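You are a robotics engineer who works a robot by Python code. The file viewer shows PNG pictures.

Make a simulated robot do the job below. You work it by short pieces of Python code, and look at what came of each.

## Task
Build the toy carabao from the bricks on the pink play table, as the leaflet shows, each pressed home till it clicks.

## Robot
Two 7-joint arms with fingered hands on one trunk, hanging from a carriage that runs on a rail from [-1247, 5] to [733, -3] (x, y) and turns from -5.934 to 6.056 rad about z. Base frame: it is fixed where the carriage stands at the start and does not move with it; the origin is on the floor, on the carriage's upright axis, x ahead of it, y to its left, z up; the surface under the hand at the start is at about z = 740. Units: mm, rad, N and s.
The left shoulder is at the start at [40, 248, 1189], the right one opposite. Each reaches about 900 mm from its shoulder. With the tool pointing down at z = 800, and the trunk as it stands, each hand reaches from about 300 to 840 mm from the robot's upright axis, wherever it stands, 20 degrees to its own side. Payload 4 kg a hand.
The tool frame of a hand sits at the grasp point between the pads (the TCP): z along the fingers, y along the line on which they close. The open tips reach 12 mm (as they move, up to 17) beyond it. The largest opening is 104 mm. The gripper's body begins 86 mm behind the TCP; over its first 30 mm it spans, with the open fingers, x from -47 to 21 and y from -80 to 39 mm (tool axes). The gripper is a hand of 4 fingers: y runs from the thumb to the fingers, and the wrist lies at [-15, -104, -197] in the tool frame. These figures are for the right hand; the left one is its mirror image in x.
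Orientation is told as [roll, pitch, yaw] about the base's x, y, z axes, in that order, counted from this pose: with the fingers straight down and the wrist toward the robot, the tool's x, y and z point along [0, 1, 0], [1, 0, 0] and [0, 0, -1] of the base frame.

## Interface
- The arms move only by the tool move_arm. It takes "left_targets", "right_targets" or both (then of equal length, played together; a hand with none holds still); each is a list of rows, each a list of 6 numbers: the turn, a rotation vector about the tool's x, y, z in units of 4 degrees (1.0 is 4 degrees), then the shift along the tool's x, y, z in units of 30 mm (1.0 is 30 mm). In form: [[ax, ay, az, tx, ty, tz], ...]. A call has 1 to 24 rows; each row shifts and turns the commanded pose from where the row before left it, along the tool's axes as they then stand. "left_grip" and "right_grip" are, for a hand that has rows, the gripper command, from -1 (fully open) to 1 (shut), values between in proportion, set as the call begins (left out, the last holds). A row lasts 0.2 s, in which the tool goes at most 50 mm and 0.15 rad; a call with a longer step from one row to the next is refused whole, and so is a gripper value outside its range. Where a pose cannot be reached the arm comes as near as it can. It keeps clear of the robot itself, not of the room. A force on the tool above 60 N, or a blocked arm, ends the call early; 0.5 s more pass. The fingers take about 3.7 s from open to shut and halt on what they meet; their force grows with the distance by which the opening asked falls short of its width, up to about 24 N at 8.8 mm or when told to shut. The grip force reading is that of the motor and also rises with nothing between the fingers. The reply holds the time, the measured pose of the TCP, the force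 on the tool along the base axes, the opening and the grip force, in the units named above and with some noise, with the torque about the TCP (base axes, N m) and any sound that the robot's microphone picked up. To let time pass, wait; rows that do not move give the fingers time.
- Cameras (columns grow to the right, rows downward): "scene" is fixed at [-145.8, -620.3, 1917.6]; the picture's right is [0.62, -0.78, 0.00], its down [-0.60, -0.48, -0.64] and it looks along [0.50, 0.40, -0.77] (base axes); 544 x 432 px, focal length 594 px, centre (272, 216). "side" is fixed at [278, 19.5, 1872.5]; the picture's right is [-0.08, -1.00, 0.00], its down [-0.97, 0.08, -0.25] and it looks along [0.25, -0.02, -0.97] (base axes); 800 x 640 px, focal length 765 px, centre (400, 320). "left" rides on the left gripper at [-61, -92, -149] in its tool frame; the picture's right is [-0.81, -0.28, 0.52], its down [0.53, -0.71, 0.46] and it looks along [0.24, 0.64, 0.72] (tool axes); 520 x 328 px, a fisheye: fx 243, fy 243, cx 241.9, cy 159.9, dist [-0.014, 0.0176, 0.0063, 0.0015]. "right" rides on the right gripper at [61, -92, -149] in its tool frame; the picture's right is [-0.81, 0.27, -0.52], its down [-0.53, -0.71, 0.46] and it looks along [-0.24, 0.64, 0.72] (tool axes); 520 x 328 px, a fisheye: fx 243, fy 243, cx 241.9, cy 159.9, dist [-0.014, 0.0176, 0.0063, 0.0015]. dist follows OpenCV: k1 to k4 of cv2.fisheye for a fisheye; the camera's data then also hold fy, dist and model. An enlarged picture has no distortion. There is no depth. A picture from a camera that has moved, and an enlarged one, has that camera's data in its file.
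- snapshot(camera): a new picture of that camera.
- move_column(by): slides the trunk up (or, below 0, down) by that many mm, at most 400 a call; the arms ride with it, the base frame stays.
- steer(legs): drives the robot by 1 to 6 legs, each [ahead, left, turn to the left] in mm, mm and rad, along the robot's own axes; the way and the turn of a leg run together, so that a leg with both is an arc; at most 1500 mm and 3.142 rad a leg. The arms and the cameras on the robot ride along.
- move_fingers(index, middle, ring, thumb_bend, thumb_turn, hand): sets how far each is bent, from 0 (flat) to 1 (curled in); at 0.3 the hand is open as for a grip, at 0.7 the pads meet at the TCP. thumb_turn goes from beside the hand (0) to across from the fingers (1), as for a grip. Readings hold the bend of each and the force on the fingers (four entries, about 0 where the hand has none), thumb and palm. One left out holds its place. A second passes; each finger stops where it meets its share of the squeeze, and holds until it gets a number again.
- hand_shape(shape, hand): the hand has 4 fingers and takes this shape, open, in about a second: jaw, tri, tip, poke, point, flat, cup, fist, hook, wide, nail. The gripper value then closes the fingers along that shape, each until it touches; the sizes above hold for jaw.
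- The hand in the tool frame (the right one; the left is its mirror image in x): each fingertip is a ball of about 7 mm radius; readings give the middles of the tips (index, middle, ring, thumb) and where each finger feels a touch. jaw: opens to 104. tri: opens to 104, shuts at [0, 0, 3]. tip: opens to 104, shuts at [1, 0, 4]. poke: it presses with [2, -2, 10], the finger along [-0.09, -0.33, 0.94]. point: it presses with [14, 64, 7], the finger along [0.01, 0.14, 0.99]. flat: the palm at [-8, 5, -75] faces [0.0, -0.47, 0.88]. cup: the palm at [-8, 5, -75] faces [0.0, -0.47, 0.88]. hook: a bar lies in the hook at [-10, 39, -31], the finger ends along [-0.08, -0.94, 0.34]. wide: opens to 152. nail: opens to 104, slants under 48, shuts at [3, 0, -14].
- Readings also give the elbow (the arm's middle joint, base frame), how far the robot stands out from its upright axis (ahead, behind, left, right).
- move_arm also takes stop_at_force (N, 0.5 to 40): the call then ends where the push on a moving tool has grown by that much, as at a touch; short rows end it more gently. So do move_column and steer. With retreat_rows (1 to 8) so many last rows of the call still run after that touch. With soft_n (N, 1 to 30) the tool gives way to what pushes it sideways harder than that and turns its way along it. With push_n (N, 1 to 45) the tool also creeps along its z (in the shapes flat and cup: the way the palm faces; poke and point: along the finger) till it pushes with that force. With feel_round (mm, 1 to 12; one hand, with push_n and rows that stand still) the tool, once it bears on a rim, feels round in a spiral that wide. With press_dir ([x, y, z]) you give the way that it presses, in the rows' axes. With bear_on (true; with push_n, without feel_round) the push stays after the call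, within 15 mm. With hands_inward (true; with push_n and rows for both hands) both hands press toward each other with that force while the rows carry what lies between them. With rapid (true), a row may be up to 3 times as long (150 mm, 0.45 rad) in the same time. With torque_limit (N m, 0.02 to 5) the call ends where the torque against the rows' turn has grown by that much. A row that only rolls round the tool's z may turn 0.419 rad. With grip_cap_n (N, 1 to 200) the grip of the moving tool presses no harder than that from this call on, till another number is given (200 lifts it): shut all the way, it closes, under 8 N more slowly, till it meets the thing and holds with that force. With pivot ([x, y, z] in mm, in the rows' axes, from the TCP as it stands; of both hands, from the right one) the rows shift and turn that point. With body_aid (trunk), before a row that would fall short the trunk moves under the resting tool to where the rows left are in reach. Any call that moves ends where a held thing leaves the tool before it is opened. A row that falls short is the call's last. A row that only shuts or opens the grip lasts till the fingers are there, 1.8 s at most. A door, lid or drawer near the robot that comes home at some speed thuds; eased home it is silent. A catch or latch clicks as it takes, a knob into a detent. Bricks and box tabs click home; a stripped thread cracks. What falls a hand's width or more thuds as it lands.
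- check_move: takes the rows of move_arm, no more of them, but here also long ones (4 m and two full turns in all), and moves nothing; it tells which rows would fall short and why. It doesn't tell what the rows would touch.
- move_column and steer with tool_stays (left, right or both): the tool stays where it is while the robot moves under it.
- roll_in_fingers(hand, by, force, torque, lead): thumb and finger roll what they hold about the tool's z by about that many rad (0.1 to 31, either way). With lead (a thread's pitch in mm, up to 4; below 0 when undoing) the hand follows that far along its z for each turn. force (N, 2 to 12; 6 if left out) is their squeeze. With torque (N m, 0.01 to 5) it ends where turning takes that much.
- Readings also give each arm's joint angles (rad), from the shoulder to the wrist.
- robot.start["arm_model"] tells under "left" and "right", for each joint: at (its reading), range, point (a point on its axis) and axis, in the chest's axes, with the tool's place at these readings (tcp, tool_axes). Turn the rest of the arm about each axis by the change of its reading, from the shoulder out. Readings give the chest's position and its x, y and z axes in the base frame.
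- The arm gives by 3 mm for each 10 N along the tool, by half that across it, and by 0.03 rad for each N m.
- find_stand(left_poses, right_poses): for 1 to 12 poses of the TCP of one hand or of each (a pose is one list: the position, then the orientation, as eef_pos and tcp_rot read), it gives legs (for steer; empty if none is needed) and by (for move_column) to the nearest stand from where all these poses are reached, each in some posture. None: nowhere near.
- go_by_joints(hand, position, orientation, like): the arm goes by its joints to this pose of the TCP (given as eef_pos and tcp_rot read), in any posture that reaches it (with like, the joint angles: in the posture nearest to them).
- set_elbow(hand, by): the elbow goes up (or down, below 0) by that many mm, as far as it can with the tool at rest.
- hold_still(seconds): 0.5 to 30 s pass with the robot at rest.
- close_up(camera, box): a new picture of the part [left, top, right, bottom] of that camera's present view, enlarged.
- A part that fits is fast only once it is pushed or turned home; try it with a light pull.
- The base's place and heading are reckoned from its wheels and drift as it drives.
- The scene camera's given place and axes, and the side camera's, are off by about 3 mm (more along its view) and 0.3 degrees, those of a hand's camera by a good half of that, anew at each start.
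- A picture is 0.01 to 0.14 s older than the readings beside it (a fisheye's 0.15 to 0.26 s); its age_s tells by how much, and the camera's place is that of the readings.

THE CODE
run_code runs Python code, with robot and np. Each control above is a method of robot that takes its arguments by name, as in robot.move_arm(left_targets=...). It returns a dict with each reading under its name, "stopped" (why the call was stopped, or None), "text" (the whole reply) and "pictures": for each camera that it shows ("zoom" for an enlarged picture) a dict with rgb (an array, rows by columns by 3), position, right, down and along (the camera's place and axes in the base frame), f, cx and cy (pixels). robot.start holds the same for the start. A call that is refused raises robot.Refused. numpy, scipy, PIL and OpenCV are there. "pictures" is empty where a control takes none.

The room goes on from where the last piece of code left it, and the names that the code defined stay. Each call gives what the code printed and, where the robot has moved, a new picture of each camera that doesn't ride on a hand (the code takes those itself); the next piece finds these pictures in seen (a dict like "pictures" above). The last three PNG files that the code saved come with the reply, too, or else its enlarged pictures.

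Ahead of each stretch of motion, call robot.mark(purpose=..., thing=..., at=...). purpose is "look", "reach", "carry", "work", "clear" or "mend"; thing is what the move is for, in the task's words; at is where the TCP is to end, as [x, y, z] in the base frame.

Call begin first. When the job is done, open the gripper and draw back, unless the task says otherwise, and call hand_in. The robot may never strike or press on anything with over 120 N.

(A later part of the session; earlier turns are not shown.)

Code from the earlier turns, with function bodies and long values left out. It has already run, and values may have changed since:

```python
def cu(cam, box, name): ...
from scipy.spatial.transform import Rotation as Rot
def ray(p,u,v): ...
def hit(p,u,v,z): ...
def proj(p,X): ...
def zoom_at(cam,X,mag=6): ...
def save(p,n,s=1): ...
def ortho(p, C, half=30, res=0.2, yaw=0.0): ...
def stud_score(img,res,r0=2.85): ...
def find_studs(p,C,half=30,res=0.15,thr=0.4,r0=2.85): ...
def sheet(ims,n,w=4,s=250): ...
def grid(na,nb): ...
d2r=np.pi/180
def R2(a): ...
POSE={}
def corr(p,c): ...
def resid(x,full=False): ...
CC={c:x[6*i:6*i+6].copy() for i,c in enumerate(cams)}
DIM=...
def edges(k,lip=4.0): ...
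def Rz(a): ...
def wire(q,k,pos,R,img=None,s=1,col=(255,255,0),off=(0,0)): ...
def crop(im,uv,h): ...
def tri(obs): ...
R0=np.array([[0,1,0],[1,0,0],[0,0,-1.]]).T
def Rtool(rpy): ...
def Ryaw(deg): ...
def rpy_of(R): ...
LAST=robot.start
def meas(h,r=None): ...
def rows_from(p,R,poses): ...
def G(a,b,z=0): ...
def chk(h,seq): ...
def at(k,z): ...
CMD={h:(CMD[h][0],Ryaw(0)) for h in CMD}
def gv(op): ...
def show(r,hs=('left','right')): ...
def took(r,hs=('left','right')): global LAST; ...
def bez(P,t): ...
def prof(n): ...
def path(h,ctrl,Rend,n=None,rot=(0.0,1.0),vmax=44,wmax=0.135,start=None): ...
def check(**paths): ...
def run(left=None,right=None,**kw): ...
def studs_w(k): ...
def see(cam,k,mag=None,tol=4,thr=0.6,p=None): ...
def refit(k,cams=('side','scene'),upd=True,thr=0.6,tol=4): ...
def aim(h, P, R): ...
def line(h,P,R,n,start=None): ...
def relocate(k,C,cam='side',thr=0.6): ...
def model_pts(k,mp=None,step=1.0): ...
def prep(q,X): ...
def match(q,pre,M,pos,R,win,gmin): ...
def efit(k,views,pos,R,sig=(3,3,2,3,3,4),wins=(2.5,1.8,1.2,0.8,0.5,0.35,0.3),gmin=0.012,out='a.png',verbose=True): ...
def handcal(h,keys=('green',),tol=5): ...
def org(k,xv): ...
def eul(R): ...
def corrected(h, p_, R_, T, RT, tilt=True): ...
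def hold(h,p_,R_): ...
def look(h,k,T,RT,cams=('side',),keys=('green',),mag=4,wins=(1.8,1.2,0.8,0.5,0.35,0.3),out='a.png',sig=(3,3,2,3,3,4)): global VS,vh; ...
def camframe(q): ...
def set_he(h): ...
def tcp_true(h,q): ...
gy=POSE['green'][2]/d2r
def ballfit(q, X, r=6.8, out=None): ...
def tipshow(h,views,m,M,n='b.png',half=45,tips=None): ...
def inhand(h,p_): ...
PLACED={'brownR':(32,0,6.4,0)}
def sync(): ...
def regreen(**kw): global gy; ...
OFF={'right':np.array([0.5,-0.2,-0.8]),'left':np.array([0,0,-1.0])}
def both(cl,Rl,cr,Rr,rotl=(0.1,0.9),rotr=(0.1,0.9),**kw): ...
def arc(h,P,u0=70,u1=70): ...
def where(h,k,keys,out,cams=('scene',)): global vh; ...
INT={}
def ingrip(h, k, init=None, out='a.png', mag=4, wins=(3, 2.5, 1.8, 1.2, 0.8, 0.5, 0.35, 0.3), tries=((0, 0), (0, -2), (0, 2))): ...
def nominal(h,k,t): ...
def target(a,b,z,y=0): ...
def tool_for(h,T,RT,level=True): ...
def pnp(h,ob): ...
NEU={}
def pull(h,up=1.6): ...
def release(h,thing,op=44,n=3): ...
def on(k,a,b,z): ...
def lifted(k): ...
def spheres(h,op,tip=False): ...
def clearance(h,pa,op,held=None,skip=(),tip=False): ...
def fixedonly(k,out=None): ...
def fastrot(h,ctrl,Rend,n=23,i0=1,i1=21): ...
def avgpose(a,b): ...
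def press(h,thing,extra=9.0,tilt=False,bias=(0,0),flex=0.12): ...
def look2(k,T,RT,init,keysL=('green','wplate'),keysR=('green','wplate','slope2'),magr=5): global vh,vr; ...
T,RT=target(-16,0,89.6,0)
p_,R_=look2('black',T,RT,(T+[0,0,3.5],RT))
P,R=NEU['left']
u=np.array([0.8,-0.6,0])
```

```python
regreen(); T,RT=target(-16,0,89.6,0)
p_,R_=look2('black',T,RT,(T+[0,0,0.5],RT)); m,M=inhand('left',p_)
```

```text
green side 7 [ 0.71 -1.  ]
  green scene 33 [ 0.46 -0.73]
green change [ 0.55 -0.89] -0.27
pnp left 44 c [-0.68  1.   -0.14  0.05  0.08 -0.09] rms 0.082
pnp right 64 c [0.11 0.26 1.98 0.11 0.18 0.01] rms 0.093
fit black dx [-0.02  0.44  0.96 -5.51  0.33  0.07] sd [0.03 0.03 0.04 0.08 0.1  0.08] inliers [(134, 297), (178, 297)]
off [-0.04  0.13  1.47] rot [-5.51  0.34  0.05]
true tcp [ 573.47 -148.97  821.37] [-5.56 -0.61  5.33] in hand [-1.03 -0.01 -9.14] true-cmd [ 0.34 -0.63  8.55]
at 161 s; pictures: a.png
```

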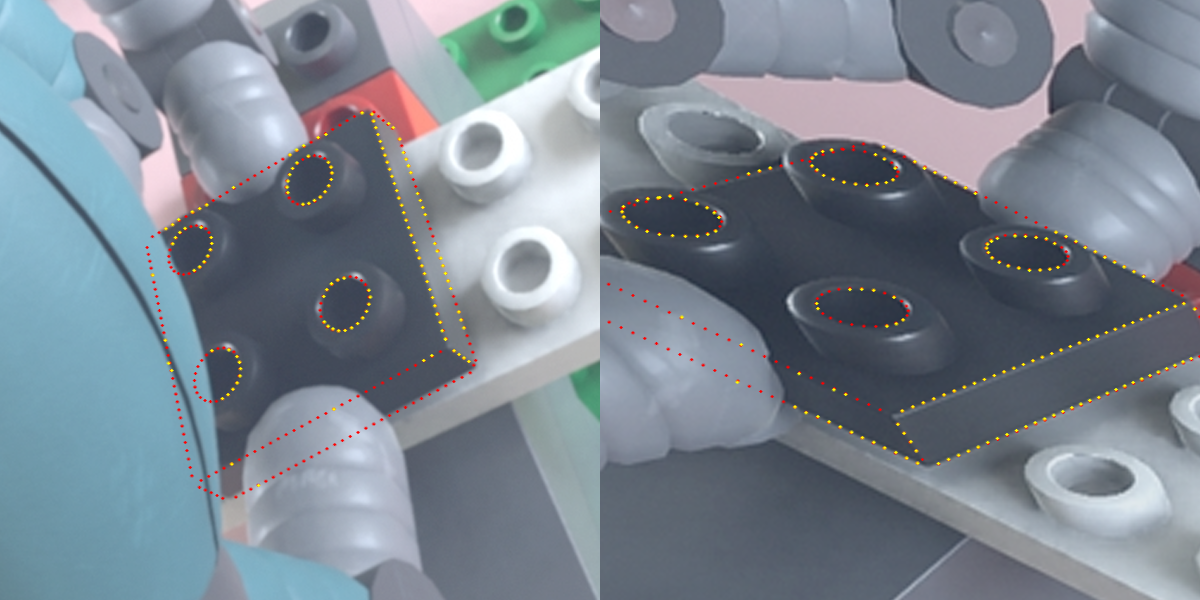

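```python
P,R=CMD['left']; P=np.r_[NEU['left'][0][:2]+[0.2,-0.9],821.3]
Rp=Ryaw(gy); Pc=G(-16,-4.5,0); Pc[2]=841.0; Pc=Pc-Rp@np.array([-3.0,0.3,0])-np.array([-1.1,0.8,0])
robot.mark(purpose='mend',thing='black 2x2 plate',at=(Pc-[0,0,7]).tolist())
r=run(left=[(P+[0,0,d],R) for d in(-3,0,0.3,3,9,16,20)],left_grip=gv(43))
r=run(left=line('left',Pc,Rp,5)+[(Pc,Rp)],left_grip=gv(13))
```

```text
t 162.7 stopped: None
left pos [575.2, -149.6, 840.2] rot [-5.1  -0.52  5.44] F [-0.1, 0.7, 0.4] T [-0.02, 0.02, 0.02] gap 42.9 ff 0.0 [0.0, 0.0, 0.0, 0.1, 0.0, 0.0] 
   tips [[-0.8, 28.2, -13.6], [9.0, -4.2, -46.8], [25.3, -6.5, -55.9], [-0.9, -30.3, -15.9]] q [1.222, -0.051, -1.562, 1.227, 0.585, -1.316, 1.531]
  * right_touch : [[1.1, 5.7, 4.8], None, None, [-0.2, -9.6, 2.9]]
  * left joints allow a turn about the tool's z of : [2.094, -0.698]
    left meas-cmd [ 0.42  0.73 -1.1 ] [ 0.03 -0.05  0.09]
t 164.3 stopped: None
left pos [574.3, -149.5, 841.2] rot [ 0.11 -0.11  2.75] F [1.7, 0.1, 0.2] T [-0.02, 0.01, -0.01] gap 13.6 ff 0.2 [0.0, 0.0, 0.1, 0.0, 0.0, 0.0] 
   tips [[-3.2, 13.6, -13.5], [9.0, -4.2, -46.8], [24.7, -7.6, -54.2], [-1.5, -13.6, -14.9]] q [1.239, -0.098, -1.578, 1.169, 0.609, -1.346, 1.442]
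  * right_touch : [[0.6, 6.7, 4.3], None, None, [-0.5, -11.2, 2.7]]
  * left joints allow a turn about the tool's z of : [1.92, -0.524]
    left meas-cmd [0.01 2.07 0.2 ] [ 0.12 -0.11 -0.12]
at 164 s; pictures: scene, side
```

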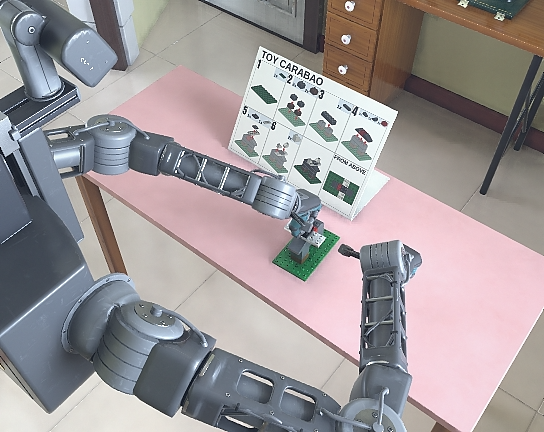

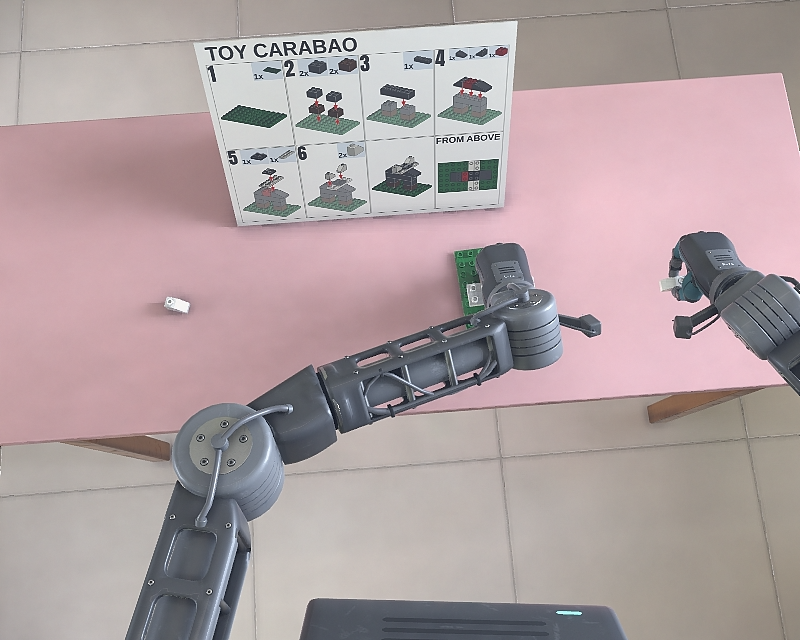

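```python
regreen(); T,RT=target(-16,0,89.6,0)
p_,R_=look2('black',T,RT,(T+[0,0,1.5],R_)); m,M=inhand('left',p_)
print('tips in plate axes',[(Rz(gy*d2r).T@(m+M@np.array(LAST['left_fingertips'][i])-T)) for i in(0,3)])
```

```text
green side 7 [ 0.27 -0.03]
  green scene 32 [ 0.25 -0.16]
green change [ 0.26 -0.12] 0.01
pnp left 48 c [-0.16  3.29 -1.38 -0.01  0.27 -0.04] rms 0.078
pnp right 64 c [1.56 1.52 3.05 0.14 0.14 0.03] rms 0.104
fit black dx [ 0.03  0.2  -0.05  0.24  0.43  0.14] sd [0.04 0.03 0.05 0.13 0.12 0.08] inliers [(138, 297), (157, 297)]
off [0.   0.21 1.45] rot [-5.26  0.77  0.19]
true tcp [ 572.18 -151.52  841.11] [-0.22 -0.12  2.55] in hand [ 2.33  1.58 10.56] true-cmd [-2.11  0.05  0.11]
tips in plate axes [array([11.96, -5.29, 25.55]), array([-15.24,  -3.43,  26.89])]
at 164 s; pictures: a.png
```

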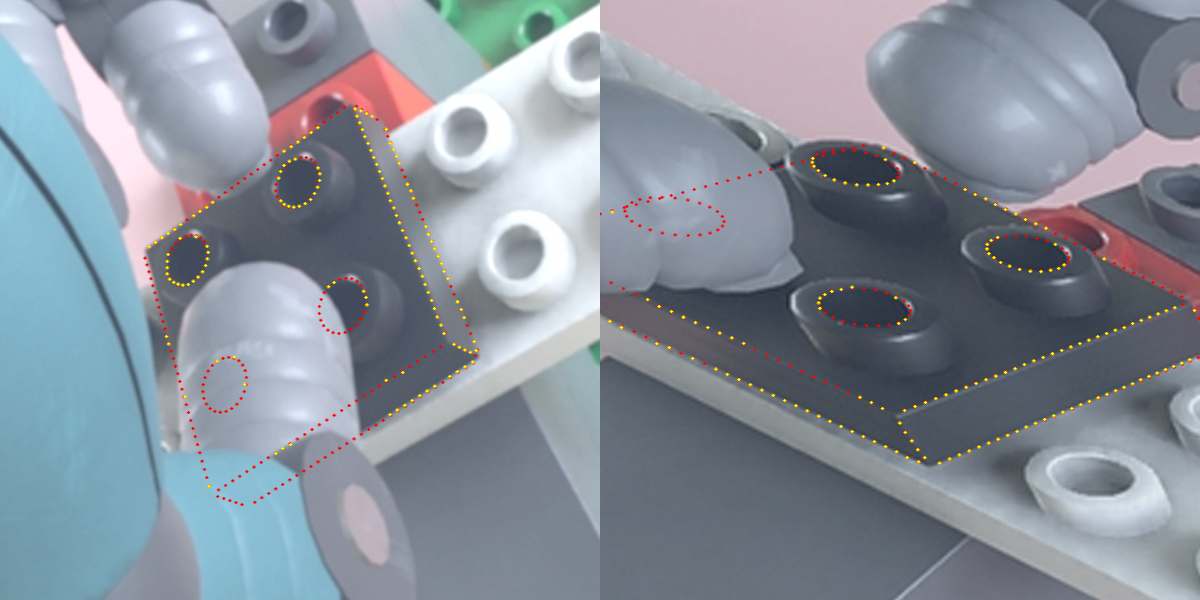

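```python
P,R=CMD['left']; P=P+[1.2,0,0]; P[2]=833.5; NEU['left']=(P,R); u=np.array([0.8,-0.6,0])
robot.mark(purpose='work',thing='black 2x2 plate',at=P.tolist())
r=run(left=[(P+[0,0,z]-u*0.15*max(0,2-z),R) for z in(5,3,1,-1.5,-4,-6.5,-9.5)])
```

```text
t 166.2 stopped: None
left pos [575.4, -150.5, 831.4] rot [-0.29 -0.46  2.75] F [0.5, 0.7, 14.6] T [-0.09, -0.11, -0.03] gap 13.4 ff 0.1 [9.2, 0.0, 0.0, 0.1, 5.9, 0.0] 
   tips [[-2.7, 12.9, -15.3], [9.0, -4.2, -46.8], [24.7, -7.6, -54.2], [-2.0, -13.7, -16.7]] q [1.234, -0.103, -1.604, 1.155, 0.606, -1.318, 1.463]
  * left_touch : [[-6.6, 10.7, -7.5], None, None, [-2.7, -10.5, -7.6]]
  * right_touch : [[0.8, 5.3, 3.7], None, None, [-0.3, -9.6, 2.7]]
  * left joints allow a turn about the tool's z of : [1.92, -0.524]
    left meas-cmd [1.29 0.03 7.4 ] [-0.26 -0.47 -0.12]
at 166 s; pictures: scene, side
```

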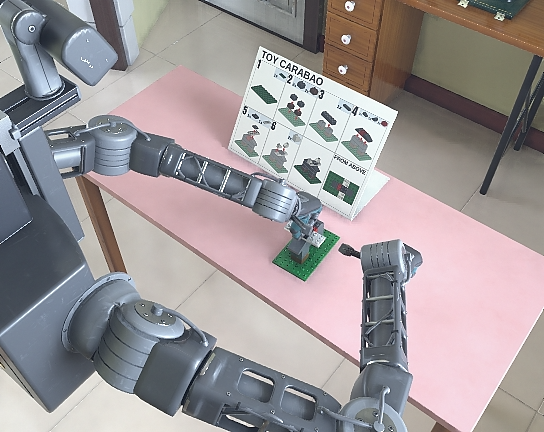

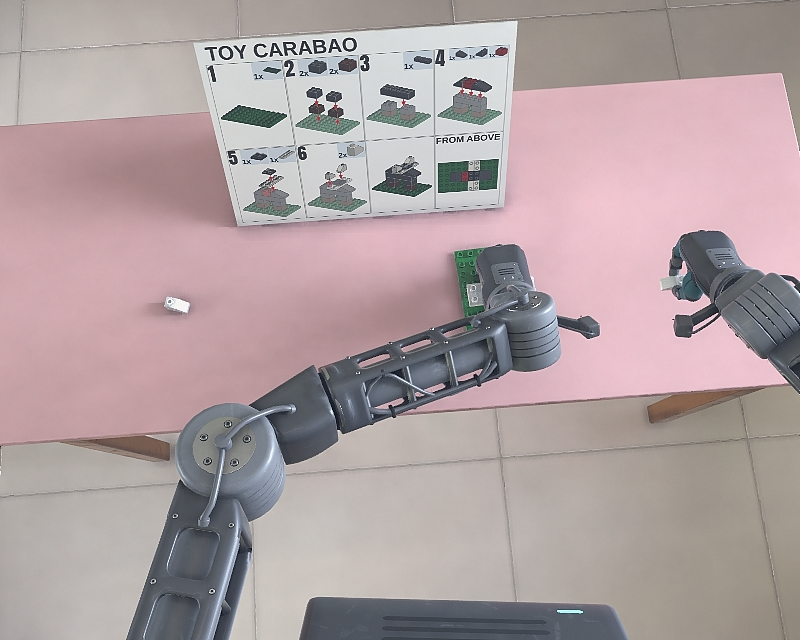

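```python
regreen(); T,RT=target(-16,0,89.6,0)
p_,R_=look2('black',T,RT,(T+[0,0,0.3],RT)); m,M=inhand('left',p_)
ingrip('right','wsR',None,'b.png'); print(Rot.from_matrix(INT['right'][1]@(R0.T@Rz(np.pi/2)).T).as_rotvec()/d2r)
```

```text
green side 8 [0.01 0.11]
  green scene 32 [-0.01 -0.05]
green change [-0.    0.01] -0.0
pnp left 44 c [-0.3   2.24 -0.97  0.07  0.21 -0.04] rms 0.071
pnp right 65 c [0.38 0.6  2.69 0.04 0.13 0.05] rms 0.109
fit black dx [-0.14  0.28  0.21  1.82  1.    0.31] sd [0.04 0.04 0.06 0.13 0.15 0.1 ] inliers [(102, 297), (124, 297)]
off [-0.19  0.38  0.51] rot [1.83 1.   0.33]
true tcp [ 574.07 -152.37  832.36] [-0.62 -0.51  2.58] in hand [ 3.43 -0.47  2.71] true-cmd [-0.04 -1.83  8.36]
fit wsR dx [-0.01  0.    0.01 -0.05 -0.   -0.03] sd [0.21 0.11 0.37 0.3  0.25 0.23] inliers [(104, 211)]
right wsR in hand [ 2.42 -3.57 17.87] rot vs nominal (tool axes) [-1.7  -0.87  2.05]
[ 0.61  1.62 -0.79]
at 166 s; pictures: a.png, b.png
```

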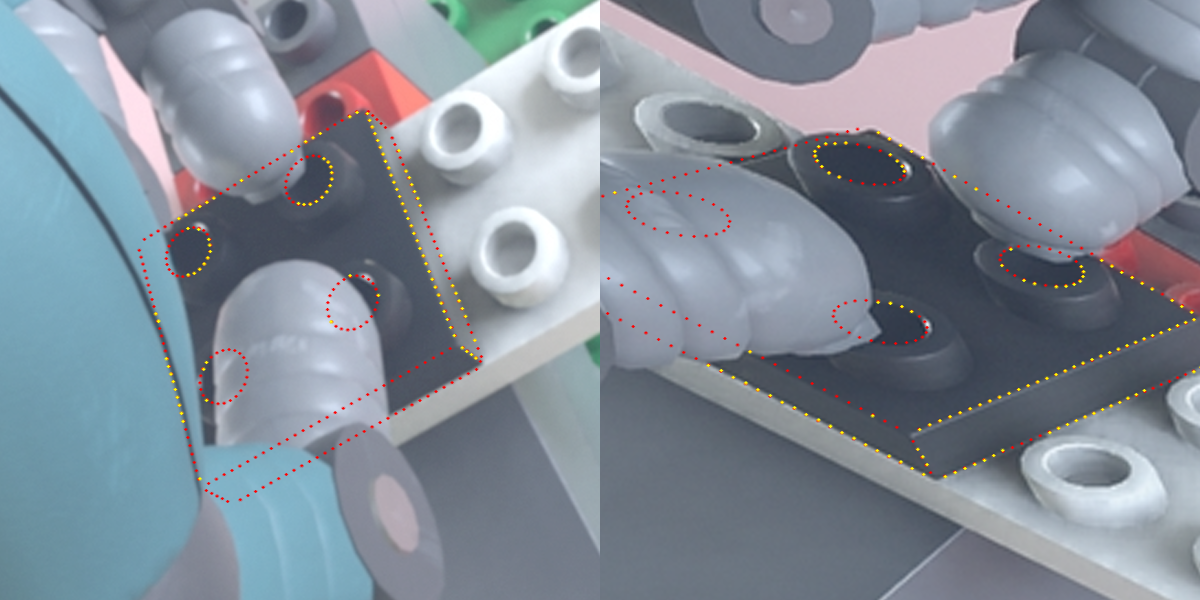

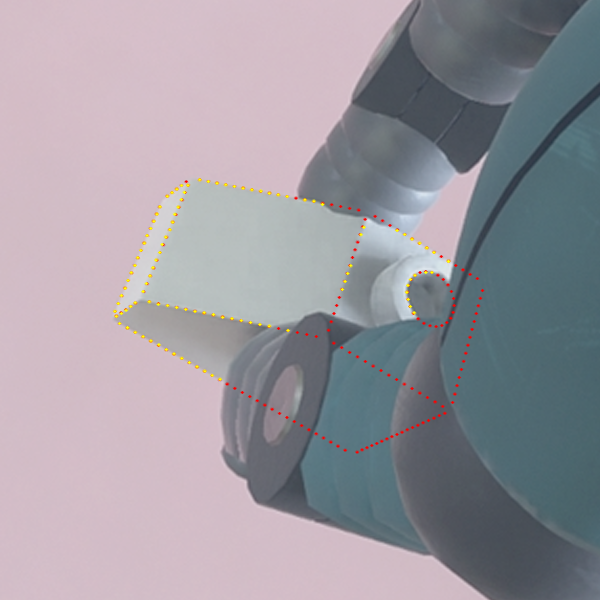

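```python
import inspect
print(meas('left'))
v1=zoom_at('left',T+[0,0,8],3); v2=zoom_at('right',T+[0,0,8],5); v3=zoom_at('scene',T+[0,0,8],6)
from PIL import Image
Image.fromarray(v1['rgb']).save('a.png');Image.fromarray(v2['rgb']).save('b.png');Image.fromarray(v3['rgb']).save('c.png')
```

```text
(array([ 575.4, -150.5,  831.4]), array([[-0.05,  1.  ,  0.01],
       [ 1.  ,  0.05, -0.  ],
       [-0.  ,  0.01, -1.  ]]))
at 166 s; pictures: a.png, b.png, c.png
```

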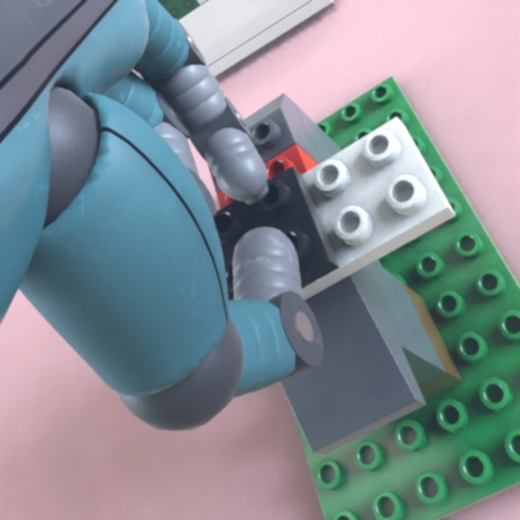

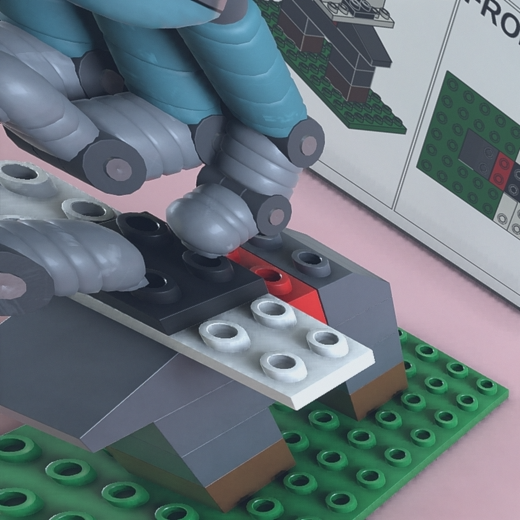

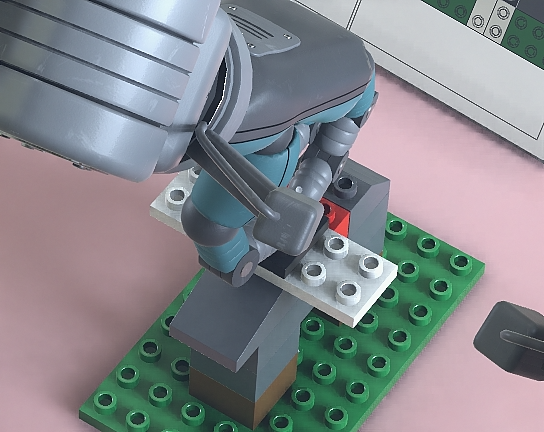

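```python
P,R=NEU['left']
P2=P+np.array([-0.2,4.3,0]); 
u=P2-np.array([40,248,0]); u[2]=0; u/=np.linalg.norm(u)
robot.mark(purpose='work',thing='black 2x2 plate',at=(P2+[0,0,-2]).tolist())
pa=[(P+[0,0,-5]-u*0.9,R),(P+[0,0,0],R),(P+[0,1.0,1.8],R),(P2+[0,-1,1.8],R),(P2+[0,0,0.5],R)]
pa+=[(P2+[0,0,z]-u*0.17*(-z),R) for z in (-2,-4.5,-7,-9.5,-11.5,-13.5)]
NEU['left']=(P2,R)
r=run(left=pa); print(r.get('heard'))
```

```text
t 168.9 stopped: None
left pos [576.9, -147.5, 828.1] rot [-0.23 -0.23  2.58] F [0.0, 0.6, 15.2] T [0.03, 0.1, 0.01] gap 12.9 ff 3.4 [7.3, 0.0, 0.0, 0.0, 13.1, 0.0] 
   tips [[-2.7, 12.9, -15.3], [9.1, -3.8, -51.6], [25.0, -7.6, -60.7], [-2.4, -10.0, -18.8]] q [1.225, -0.093, -1.599, 1.161, 0.6, -1.316, 1.454]
  * left_touch : [[-3.0, 7.1, -9.3], None, None, [2.9, -11.7, -12.0]]
  * right_touch : [[0.9, 5.9, 4.4], None, None, [0.4, -9.9, 3.2]]
  * left joints allow a turn about the tool's z of : [1.92, -0.698]
  * heard : click
    left meas-cmd [ 3.46 -1.59  8.1 ] [-0.22 -0.24 -0.29]
click
at 169 s; pictures: scene, side
```

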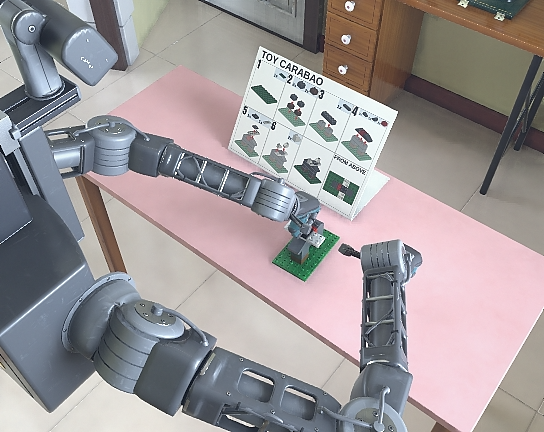

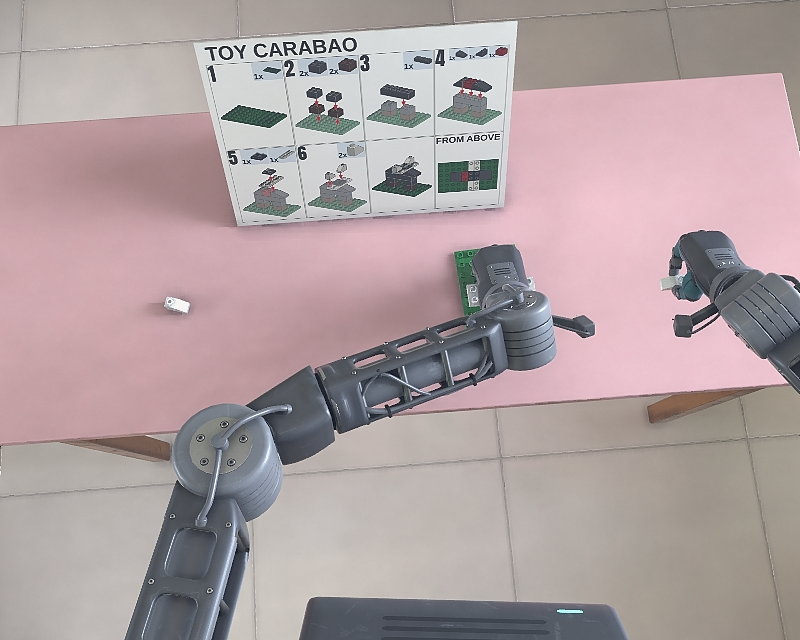

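```python
p_,R_=look2('black',T,RT,(T,RT))
PLACED['black']=(-16,0,89.6,0); sync()
z=robot.close_up(camera='side',box=[295,130,435,225])['pictures']['zoom']; save(z,'b.png',1.3)
z=robot.close_up(camera='side',box=[400,125,515,215])['pictures']['zoom']; save(z,'c.png',1.3)
print(POSE['wsL'],DIM['wsL'],DIM['wsR'])
```

```text
pnp left 44 c [-1.19  1.79  0.88  0.08  0.22 -0.05] rms 0.069
pnp right 64 c [0.58 0.17 3.14 0.02 0.12 0.09] rms 0.109
fit black dx [-0.02  0.19  0.13 -0.49 -0.24 -0.11] sd [0.04 0.03 0.06 0.14 0.15 0.09] inliers [(125, 297), (128, 297)]
off [-0.    0.16  0.13] rot [-0.48 -0.25 -0.11]
[614.41 332.26  -1.87] (32, 16, 19.2) (32, 16, 19.2)
at 169 s; pictures: a.png, b.png, c.png
```

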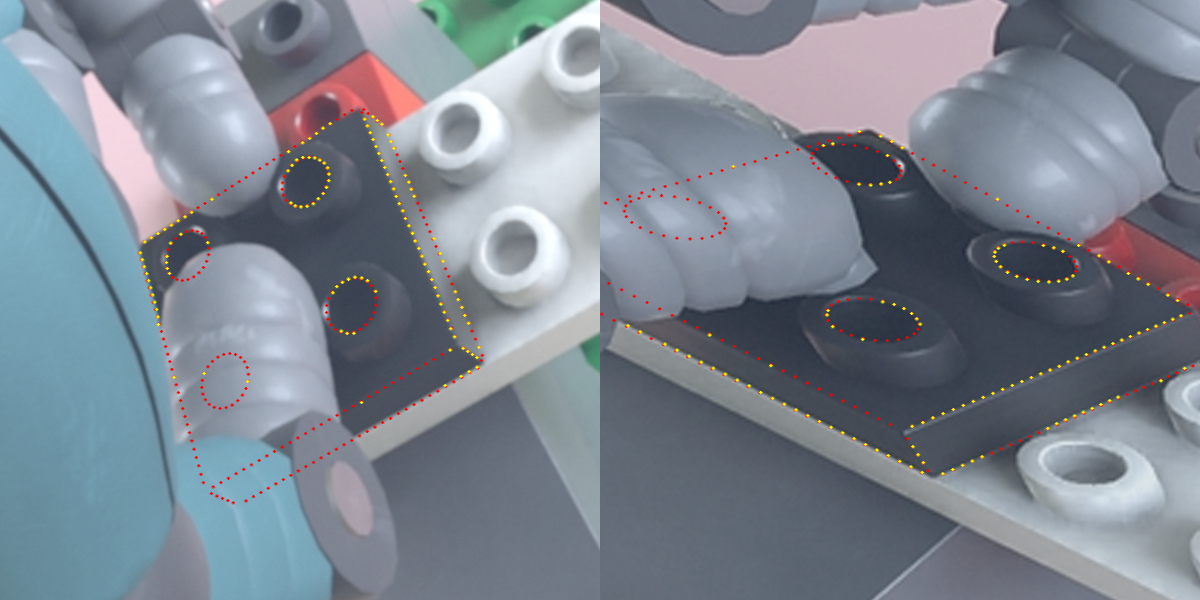

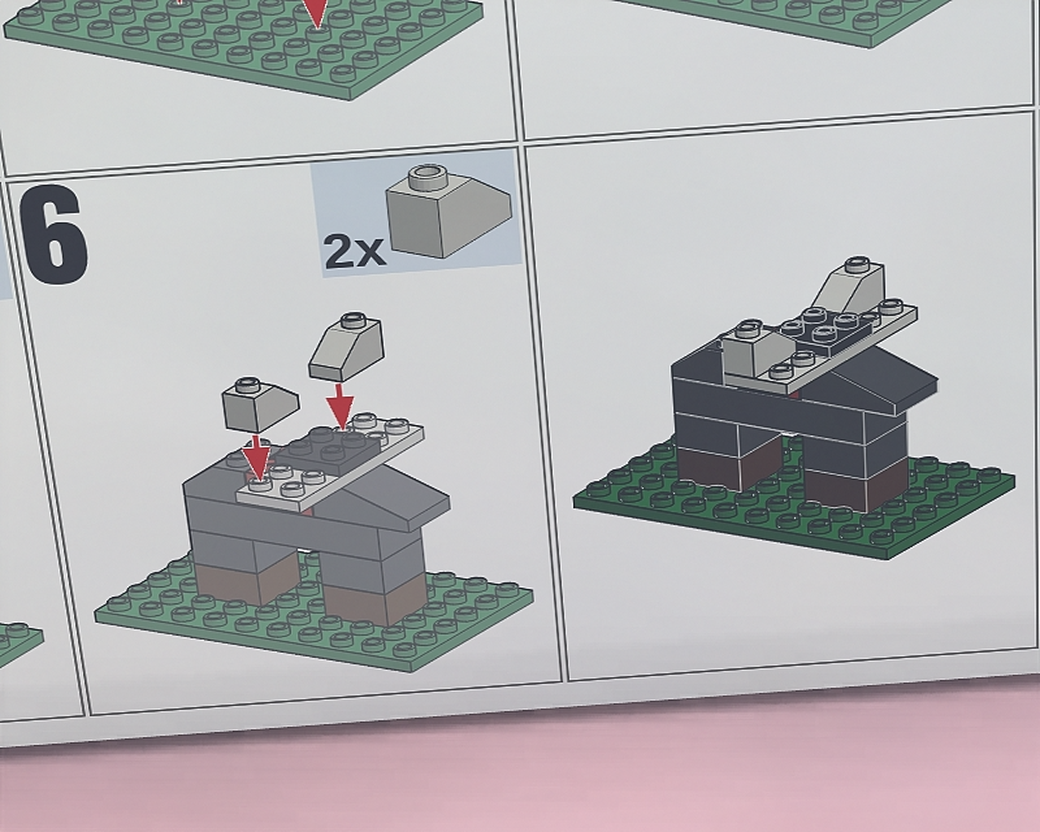

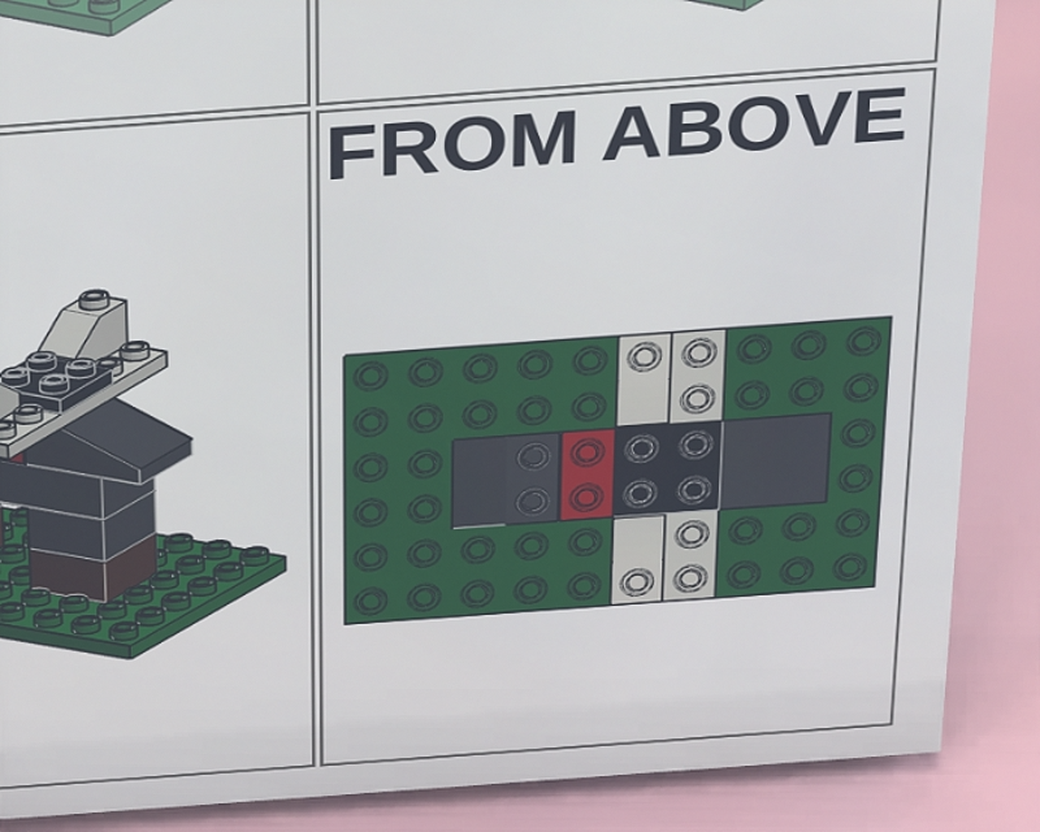

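```python
refit('wsL')
ingrip('right','wsR',None,'a.png')
print(Rot.from_matrix(INT['right'][1]@nominal('right','wsR',[0,0,0])[1].T).as_rotvec()/d2r, POSE['wsR'])
vs=[corr(zoom_at(c_,at('wsL',10),6),CC[c_]) for c_ in('side','scene')]
pw,Rw,_=efit('wsL',vs[:1],at('wsL',0),Rz(POSE['wsL'][2]),out='b.png',sig=(3,3,0.05,0.1,0.1,4)); print(pw,eul(Rw))
save(vs[1],'c.png')
T,RT=target(-8,-32,89.6,90); print(T)
OFF['right']=np.array([0.6,-0.2,0]); OFF['left']=np.array([-1.5,0.3,1.3])
print(tool_for('right',T,RT)); print(rpy_of(tool_for('right',T,RT,False)[1])/d2r)
```

```text
wsL side 1 [0.05 0.01]
wsL change [0.05 0.01] 0.0
fit wsR dx [-0.09  0.04  0.14 -0.09 -0.   -0.09] sd [0.21 0.11 0.37 0.3  0.25 0.22] inliers [(107, 211)]
right wsR in hand [ 2.32 -3.64 17.67] rot vs nominal (tool axes) [ 0.31 -0.18 -0.43]
[ 0.92  1.44 -1.21] [460.67 -84.7    0.83]
fit wsL dx [-0.04  0.    0.    0.03  0.04  0.06] sd [0.02 0.03 0.05 0.09 0.08 0.09] inliers [(179, 211)]
[614.41 332.28 739.5 ] [  -0.05    0.01 -106.9 ]
[ 583.26 -180.93  829.1 ]
(array([ 586.36, -182.94,  846.77]), array([[-0.03,  1.  ,  0.  ],
       [ 1.  ,  0.03,  0.  ],
       [ 0.  ,  0.  , -1.  ]]))
[-1.43 -0.94  1.67]
at 169 s; pictures: a.png, b.png, c.png
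```

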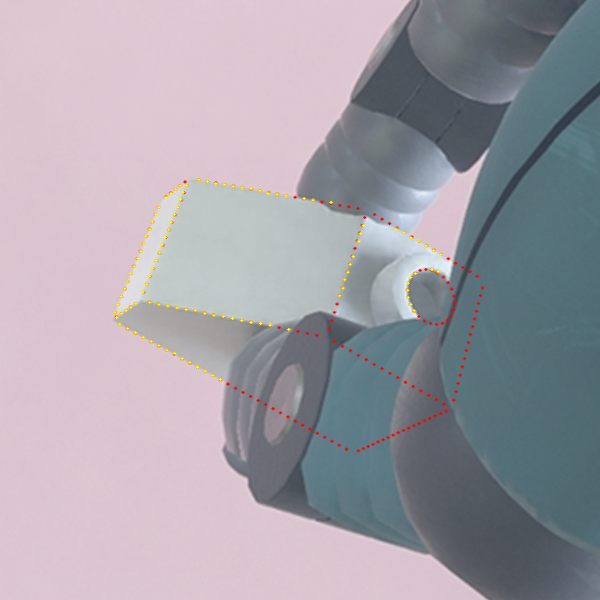

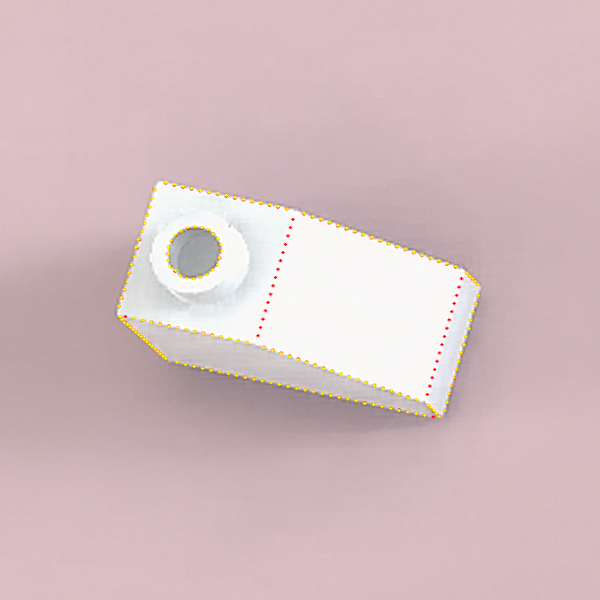

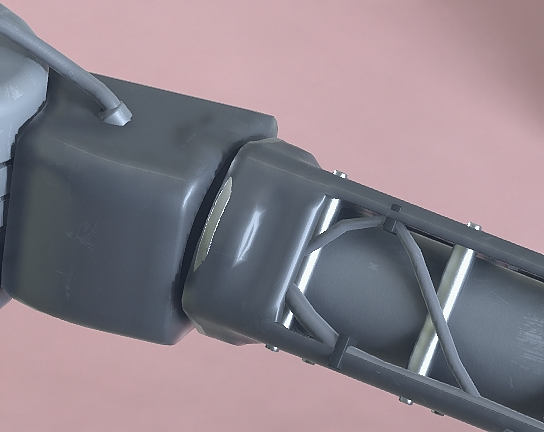

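```python
RL=Ryaw(POSE['wsL'][2]/d2r+90); tL=np.array([-2.5,-2.5,18.8]); PL=at('wsL',0)-RL@tL-OFF['left']
P,R=NEU['left']
pre=[(P+[0,0,-9]-u*1.5,R),(P+[0,0,-2]-u*0.3,R),(P+[0,0,9],R)]
st=pre[-1]
pl=pre+path('left',[st[0]+[0,0,30],st[0]+[0,10,55],st[0]+[0,150,55],PL+[0,-100,90],PL+[0,0,80],PL+[0,0,40]],RL,start=st,rot=(0.2,0.9))[1:]
PR,RR=tool_for('right',T,RT); by=Rz(gy*d2r)@np.array([0,1.,0])
H=PR-by*3+[0,0,7.5]
n=len(pl)
pr=[CMD['right']]*7+path('right',[CMD['right'][0]+[5,60,12],H+[0,-40,22],H+[0,-3,14],H],RR,n=n-7)
pl+= [pl[-1]]*2; pr+=[pr[-1]]*2
print(len(pl),[round(float(np.linalg.norm(a[0]-b[0]))) for a,b in zip(pl,pr)], [round(float(np.linalg.norm(a[0]-b[0]))) for a,b in zip(pl[1:],pl)])
clearance('right',pr,14,'wsR',tip=True); clearance('left',pl[3:],14,None,tip=True)
print(check(left=pl[:24],right=pr[:24]))
```

```text
21 [242, 240, 239, 241, 264, 303, 346, 387, 417, 439, 457, 476, 495, 512, 524, 528, 526, 524, 524, 524, 524] [7, 11, 17, 27, 39, 43, 43, 43, 43, 43, 43, 43, 42, 37, 27, 17, 8, 2, 0, 0]
clearance right {'wplate': (3.4, 20), 'black': (2.8, 20), 'red': (10.5, 18), 'slope3': (10.8, 20), 'slope2': (19.7, 20)}
clearance left {'wplate': (-7.5, 0), 'black': (-7.5, 0), 'long': (9.2, 0), 'red': (-7.0, 0), 'slope3': (-7.5, 0), 'slope2': (7.2, 0), 'wsL': (21.5, 17)}
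check: 21 rows; every row is in reach
True
at 169 s; pictures: scene, side
```

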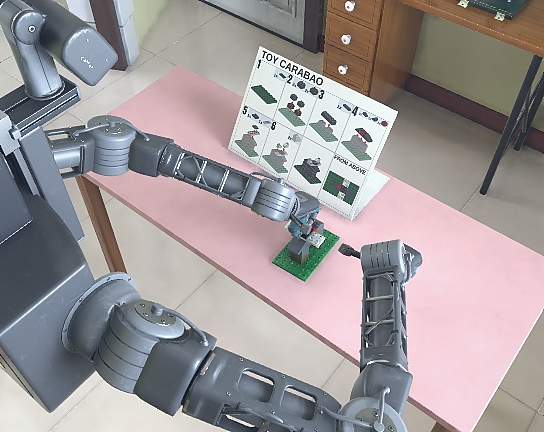

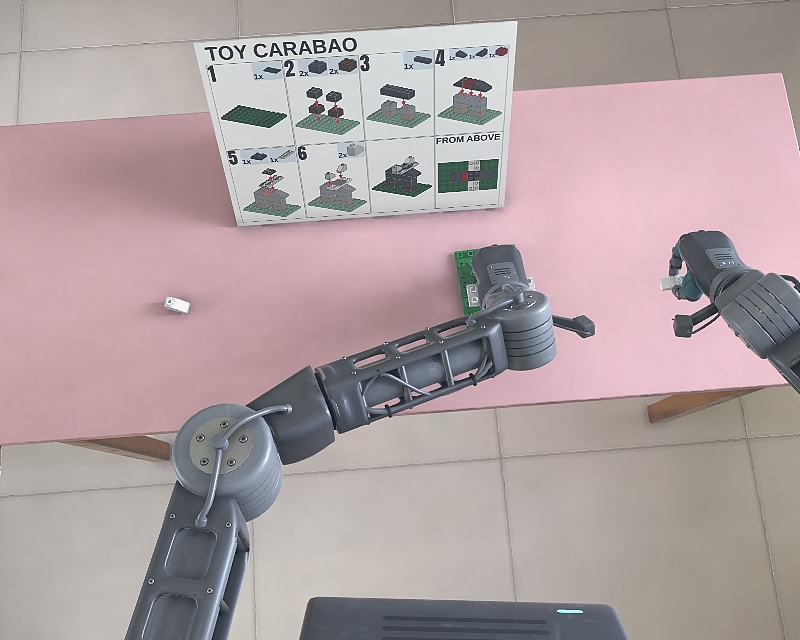

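```python
robot.mark(purpose='carry',thing='white 1x2 slope (right horn); left hand reaches for the other horn',at=H.tolist())
r=run(left=pl,right=pr)
if not r['stopped']:
    robot.mark(purpose='reach',thing='white 1x2 slope (left horn)',at=PL.tolist())
    took(robot.hand_shape(shape='tip',hand='left'),['left'])
```

```text
t 170.1 stopped: stopped in row 5 (left hand): the held thing left the tool; the commanded pose is now the measured one
left pos [577.4, -136.3, 863.3] rot [-0.06 -0.11  2.75] F [0.0, -0.1, -0.1] T [-0.04, 0.01, -0.01] gap 12.6 ff 0.0 [0.1, 0.1, 0.1, 0.1, 0.0, 0.0] 
   tips [[-3.2, 13.5, -14.6], [7.4, -3.9, -48.0], [24.2, -6.8, -55.6], [-2.9, -13.7, -15.3]] q [1.265, -0.045, -1.552, 1.246, 0.627, -1.382, 1.429]
right pos [562.1, -387.3, 862.4] rot [ 0.06  0.06 -0.8 ] F [0.8, 0.3, -0.3] T [0.02, 0.03, 0.04] gap 11.2 ff 10.2 [9.9, 0.1, 0.1, 0.0, 10.0, 0.1] 
   tips [[1.5, 9.7, 4.2], [-9.2, -1.3, -59.1], [-24.5, -4.1, -65.2], [0.2, -15.5, 2.8]] q [0.819, 1.262, -1.045, 1.831, 0.909, -0.902, 0.709]
  * right_touch : [[0.2, 6.5, 4.2], None, None, [0.1, -9.7, 2.4]]
  * left joints allow a turn about the tool's z of : [1.92, -0.698]
  * right joints allow a turn about the tool's z of : [2.618, -3.142]
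  * stopped in row 5 (left hand) : the held thing left the tool; the commanded pose is now the measured one
    left meas-cmd [ -41.68 -469.94   66.3 ] [-0.07 -0.11 19.71]
    right meas-cmd [ -24.41 -201.36    8.13] [ 0.06  0.06 -2.48]
at 170 s; pictures: scene, side
```

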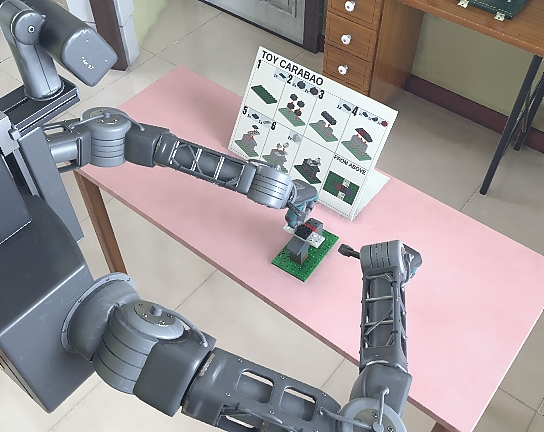

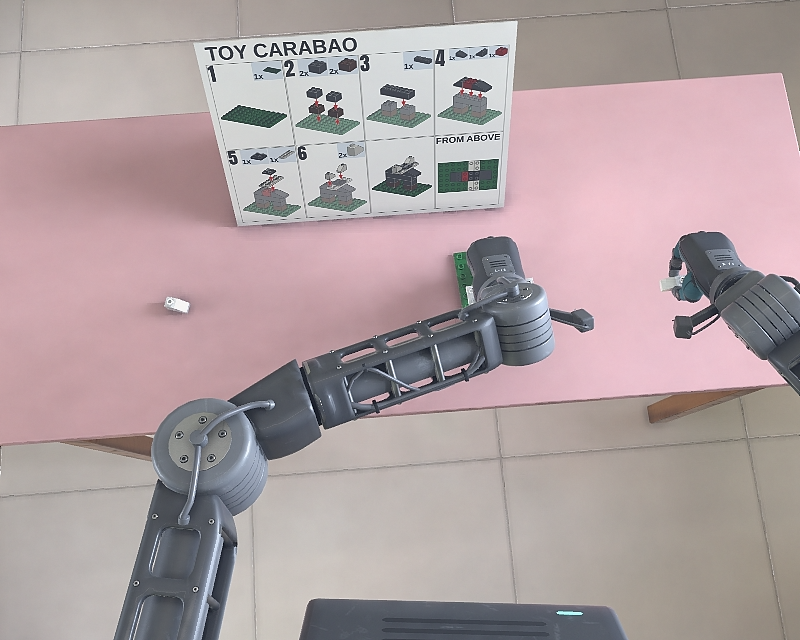

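```python
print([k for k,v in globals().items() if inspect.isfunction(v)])
for h in('left','right'):
    ms=[];rs=[]
    for i in range(8):
        s=robot.snapshot(camera=h); m,M=tcp_true(h,s['pictures'][h]); ms.append(m); rs.append(rpy_of(M)/d2r)
    print(h,np.array(ms),np.mean(ms,0),np.mean(rs,0))
print(s['text']); print(s.keys())
save(zoom_at('scene',G(0,0,60),6),'a.png'); save(zoom_at('left',G(-16,0,95),3),'b.png')
```

```text
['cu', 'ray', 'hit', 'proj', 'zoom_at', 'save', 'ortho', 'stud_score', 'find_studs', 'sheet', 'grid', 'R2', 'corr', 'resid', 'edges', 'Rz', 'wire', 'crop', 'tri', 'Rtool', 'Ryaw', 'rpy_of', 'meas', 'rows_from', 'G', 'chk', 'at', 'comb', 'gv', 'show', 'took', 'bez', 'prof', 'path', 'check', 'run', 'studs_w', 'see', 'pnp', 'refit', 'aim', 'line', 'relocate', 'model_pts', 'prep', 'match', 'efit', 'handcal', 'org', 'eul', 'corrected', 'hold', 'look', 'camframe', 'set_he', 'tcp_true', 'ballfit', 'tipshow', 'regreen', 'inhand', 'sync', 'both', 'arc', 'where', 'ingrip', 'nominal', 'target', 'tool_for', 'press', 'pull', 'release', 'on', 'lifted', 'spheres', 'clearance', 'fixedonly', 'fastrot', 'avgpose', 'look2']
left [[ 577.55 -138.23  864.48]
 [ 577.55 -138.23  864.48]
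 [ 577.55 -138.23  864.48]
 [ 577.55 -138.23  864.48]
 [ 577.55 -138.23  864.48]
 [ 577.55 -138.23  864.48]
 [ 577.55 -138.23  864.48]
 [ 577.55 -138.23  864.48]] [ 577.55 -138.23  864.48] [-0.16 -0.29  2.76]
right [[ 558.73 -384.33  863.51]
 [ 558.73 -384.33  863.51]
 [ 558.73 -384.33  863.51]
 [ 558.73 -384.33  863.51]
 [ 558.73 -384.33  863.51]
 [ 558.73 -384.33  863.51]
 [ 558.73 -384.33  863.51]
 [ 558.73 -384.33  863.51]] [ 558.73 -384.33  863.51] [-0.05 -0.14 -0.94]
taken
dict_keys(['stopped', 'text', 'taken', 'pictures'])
at 170 s; pictures: a.png, b.png
```

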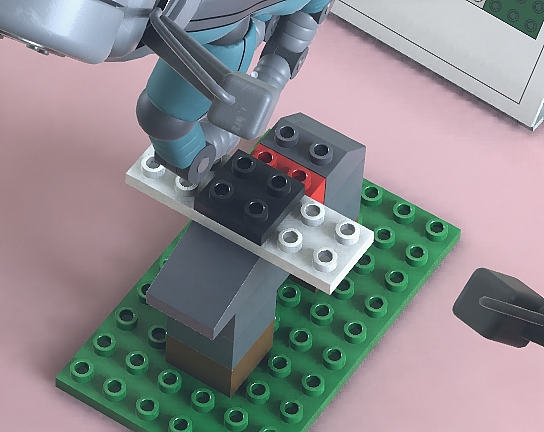

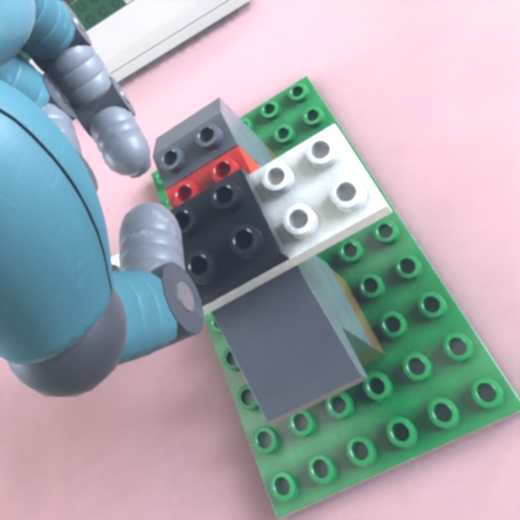

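```python
regreen()
for h,keys in(('left',('green','wplate')),('right',('green','wplate','slope2'))):
    c=handcal(h,keys); q=corr(robot.snapshot(camera=h)['pictures'][h],c); m,M=tcp_true(h,q); print(h,m,rpy_of(M)/d2r, meas(h)[0])
```

```text
green side 4 [-2.97  1.42]
  green scene 34 [-2.17  0.79]
green change [-2.64  0.99] 0.42
pnp left 1 c [-0.94 -1.11  0.17  0.25  0.05  0.04] rms 0.001
left [ 579.34 -138.42  865.54] [-0.24 -0.46  2.58] [ 577.4 -136.3  863.3]
pnp right 65 c [ 1.04  0.33  2.44  0.07  0.1  -0.05] rms 0.089
right [ 560.61 -386.13  862.37] [-0.13 -0.23 -0.91] [ 562.1 -387.3  862.4]
at 170 s; pictures: 1017_zoom.png, 1019_zoom.png, 1021_zoom.png
```

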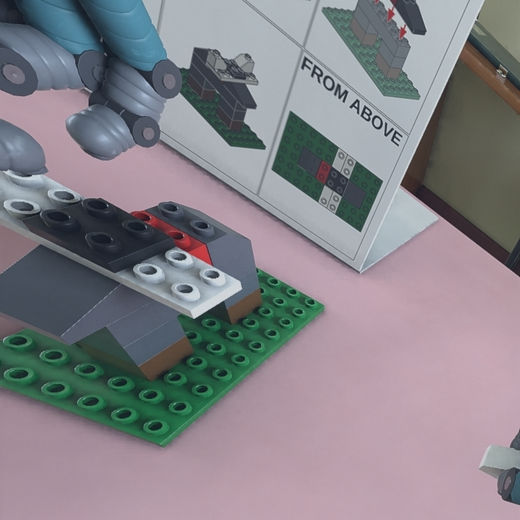

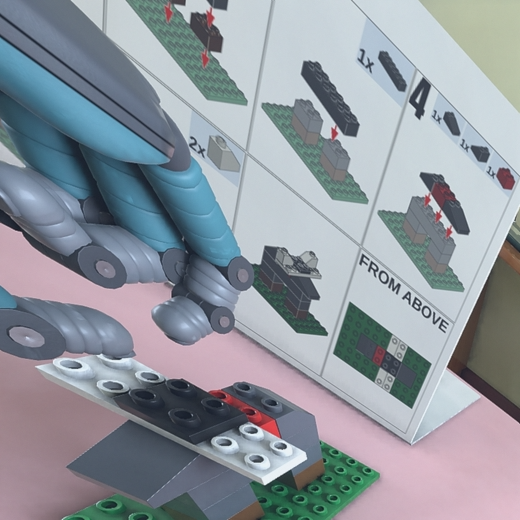

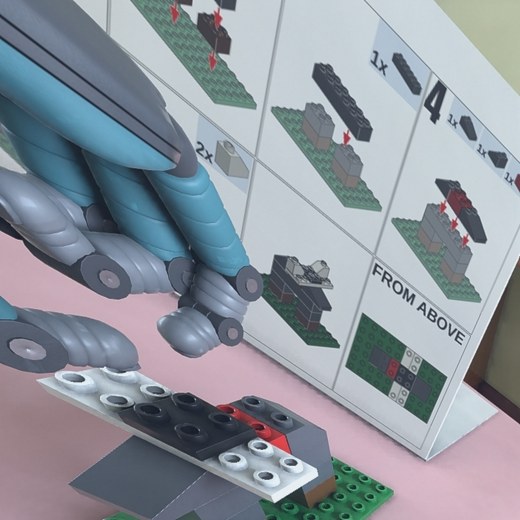

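```python
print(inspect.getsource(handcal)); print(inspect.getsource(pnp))
regreen()
c=handcal('left',('green','wplate')); q=corr(robot.snapshot(camera='left')['pictures']['left'],c); m,M=tcp_true('left',q); print(m,rpy_of(M)/d2r); save(q,'a.png')
```

```text
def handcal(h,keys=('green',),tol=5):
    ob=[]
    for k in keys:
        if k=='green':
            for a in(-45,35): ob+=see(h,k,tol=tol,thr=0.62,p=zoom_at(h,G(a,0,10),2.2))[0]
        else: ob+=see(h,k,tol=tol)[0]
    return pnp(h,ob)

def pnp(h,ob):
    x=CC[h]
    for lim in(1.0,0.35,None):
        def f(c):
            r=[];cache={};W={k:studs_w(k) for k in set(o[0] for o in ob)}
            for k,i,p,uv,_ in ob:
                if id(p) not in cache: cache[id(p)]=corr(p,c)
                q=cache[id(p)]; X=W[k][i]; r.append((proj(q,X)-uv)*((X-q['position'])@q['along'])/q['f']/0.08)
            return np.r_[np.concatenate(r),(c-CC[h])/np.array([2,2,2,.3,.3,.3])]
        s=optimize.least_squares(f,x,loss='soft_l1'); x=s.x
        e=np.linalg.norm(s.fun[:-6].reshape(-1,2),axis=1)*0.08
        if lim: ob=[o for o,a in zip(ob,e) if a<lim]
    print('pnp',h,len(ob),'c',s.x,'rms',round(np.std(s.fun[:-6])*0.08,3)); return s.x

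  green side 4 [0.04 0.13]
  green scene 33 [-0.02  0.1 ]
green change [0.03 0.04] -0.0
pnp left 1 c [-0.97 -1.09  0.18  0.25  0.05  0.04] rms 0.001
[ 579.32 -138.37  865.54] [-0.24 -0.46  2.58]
at 170 s; pictures: a.png
```

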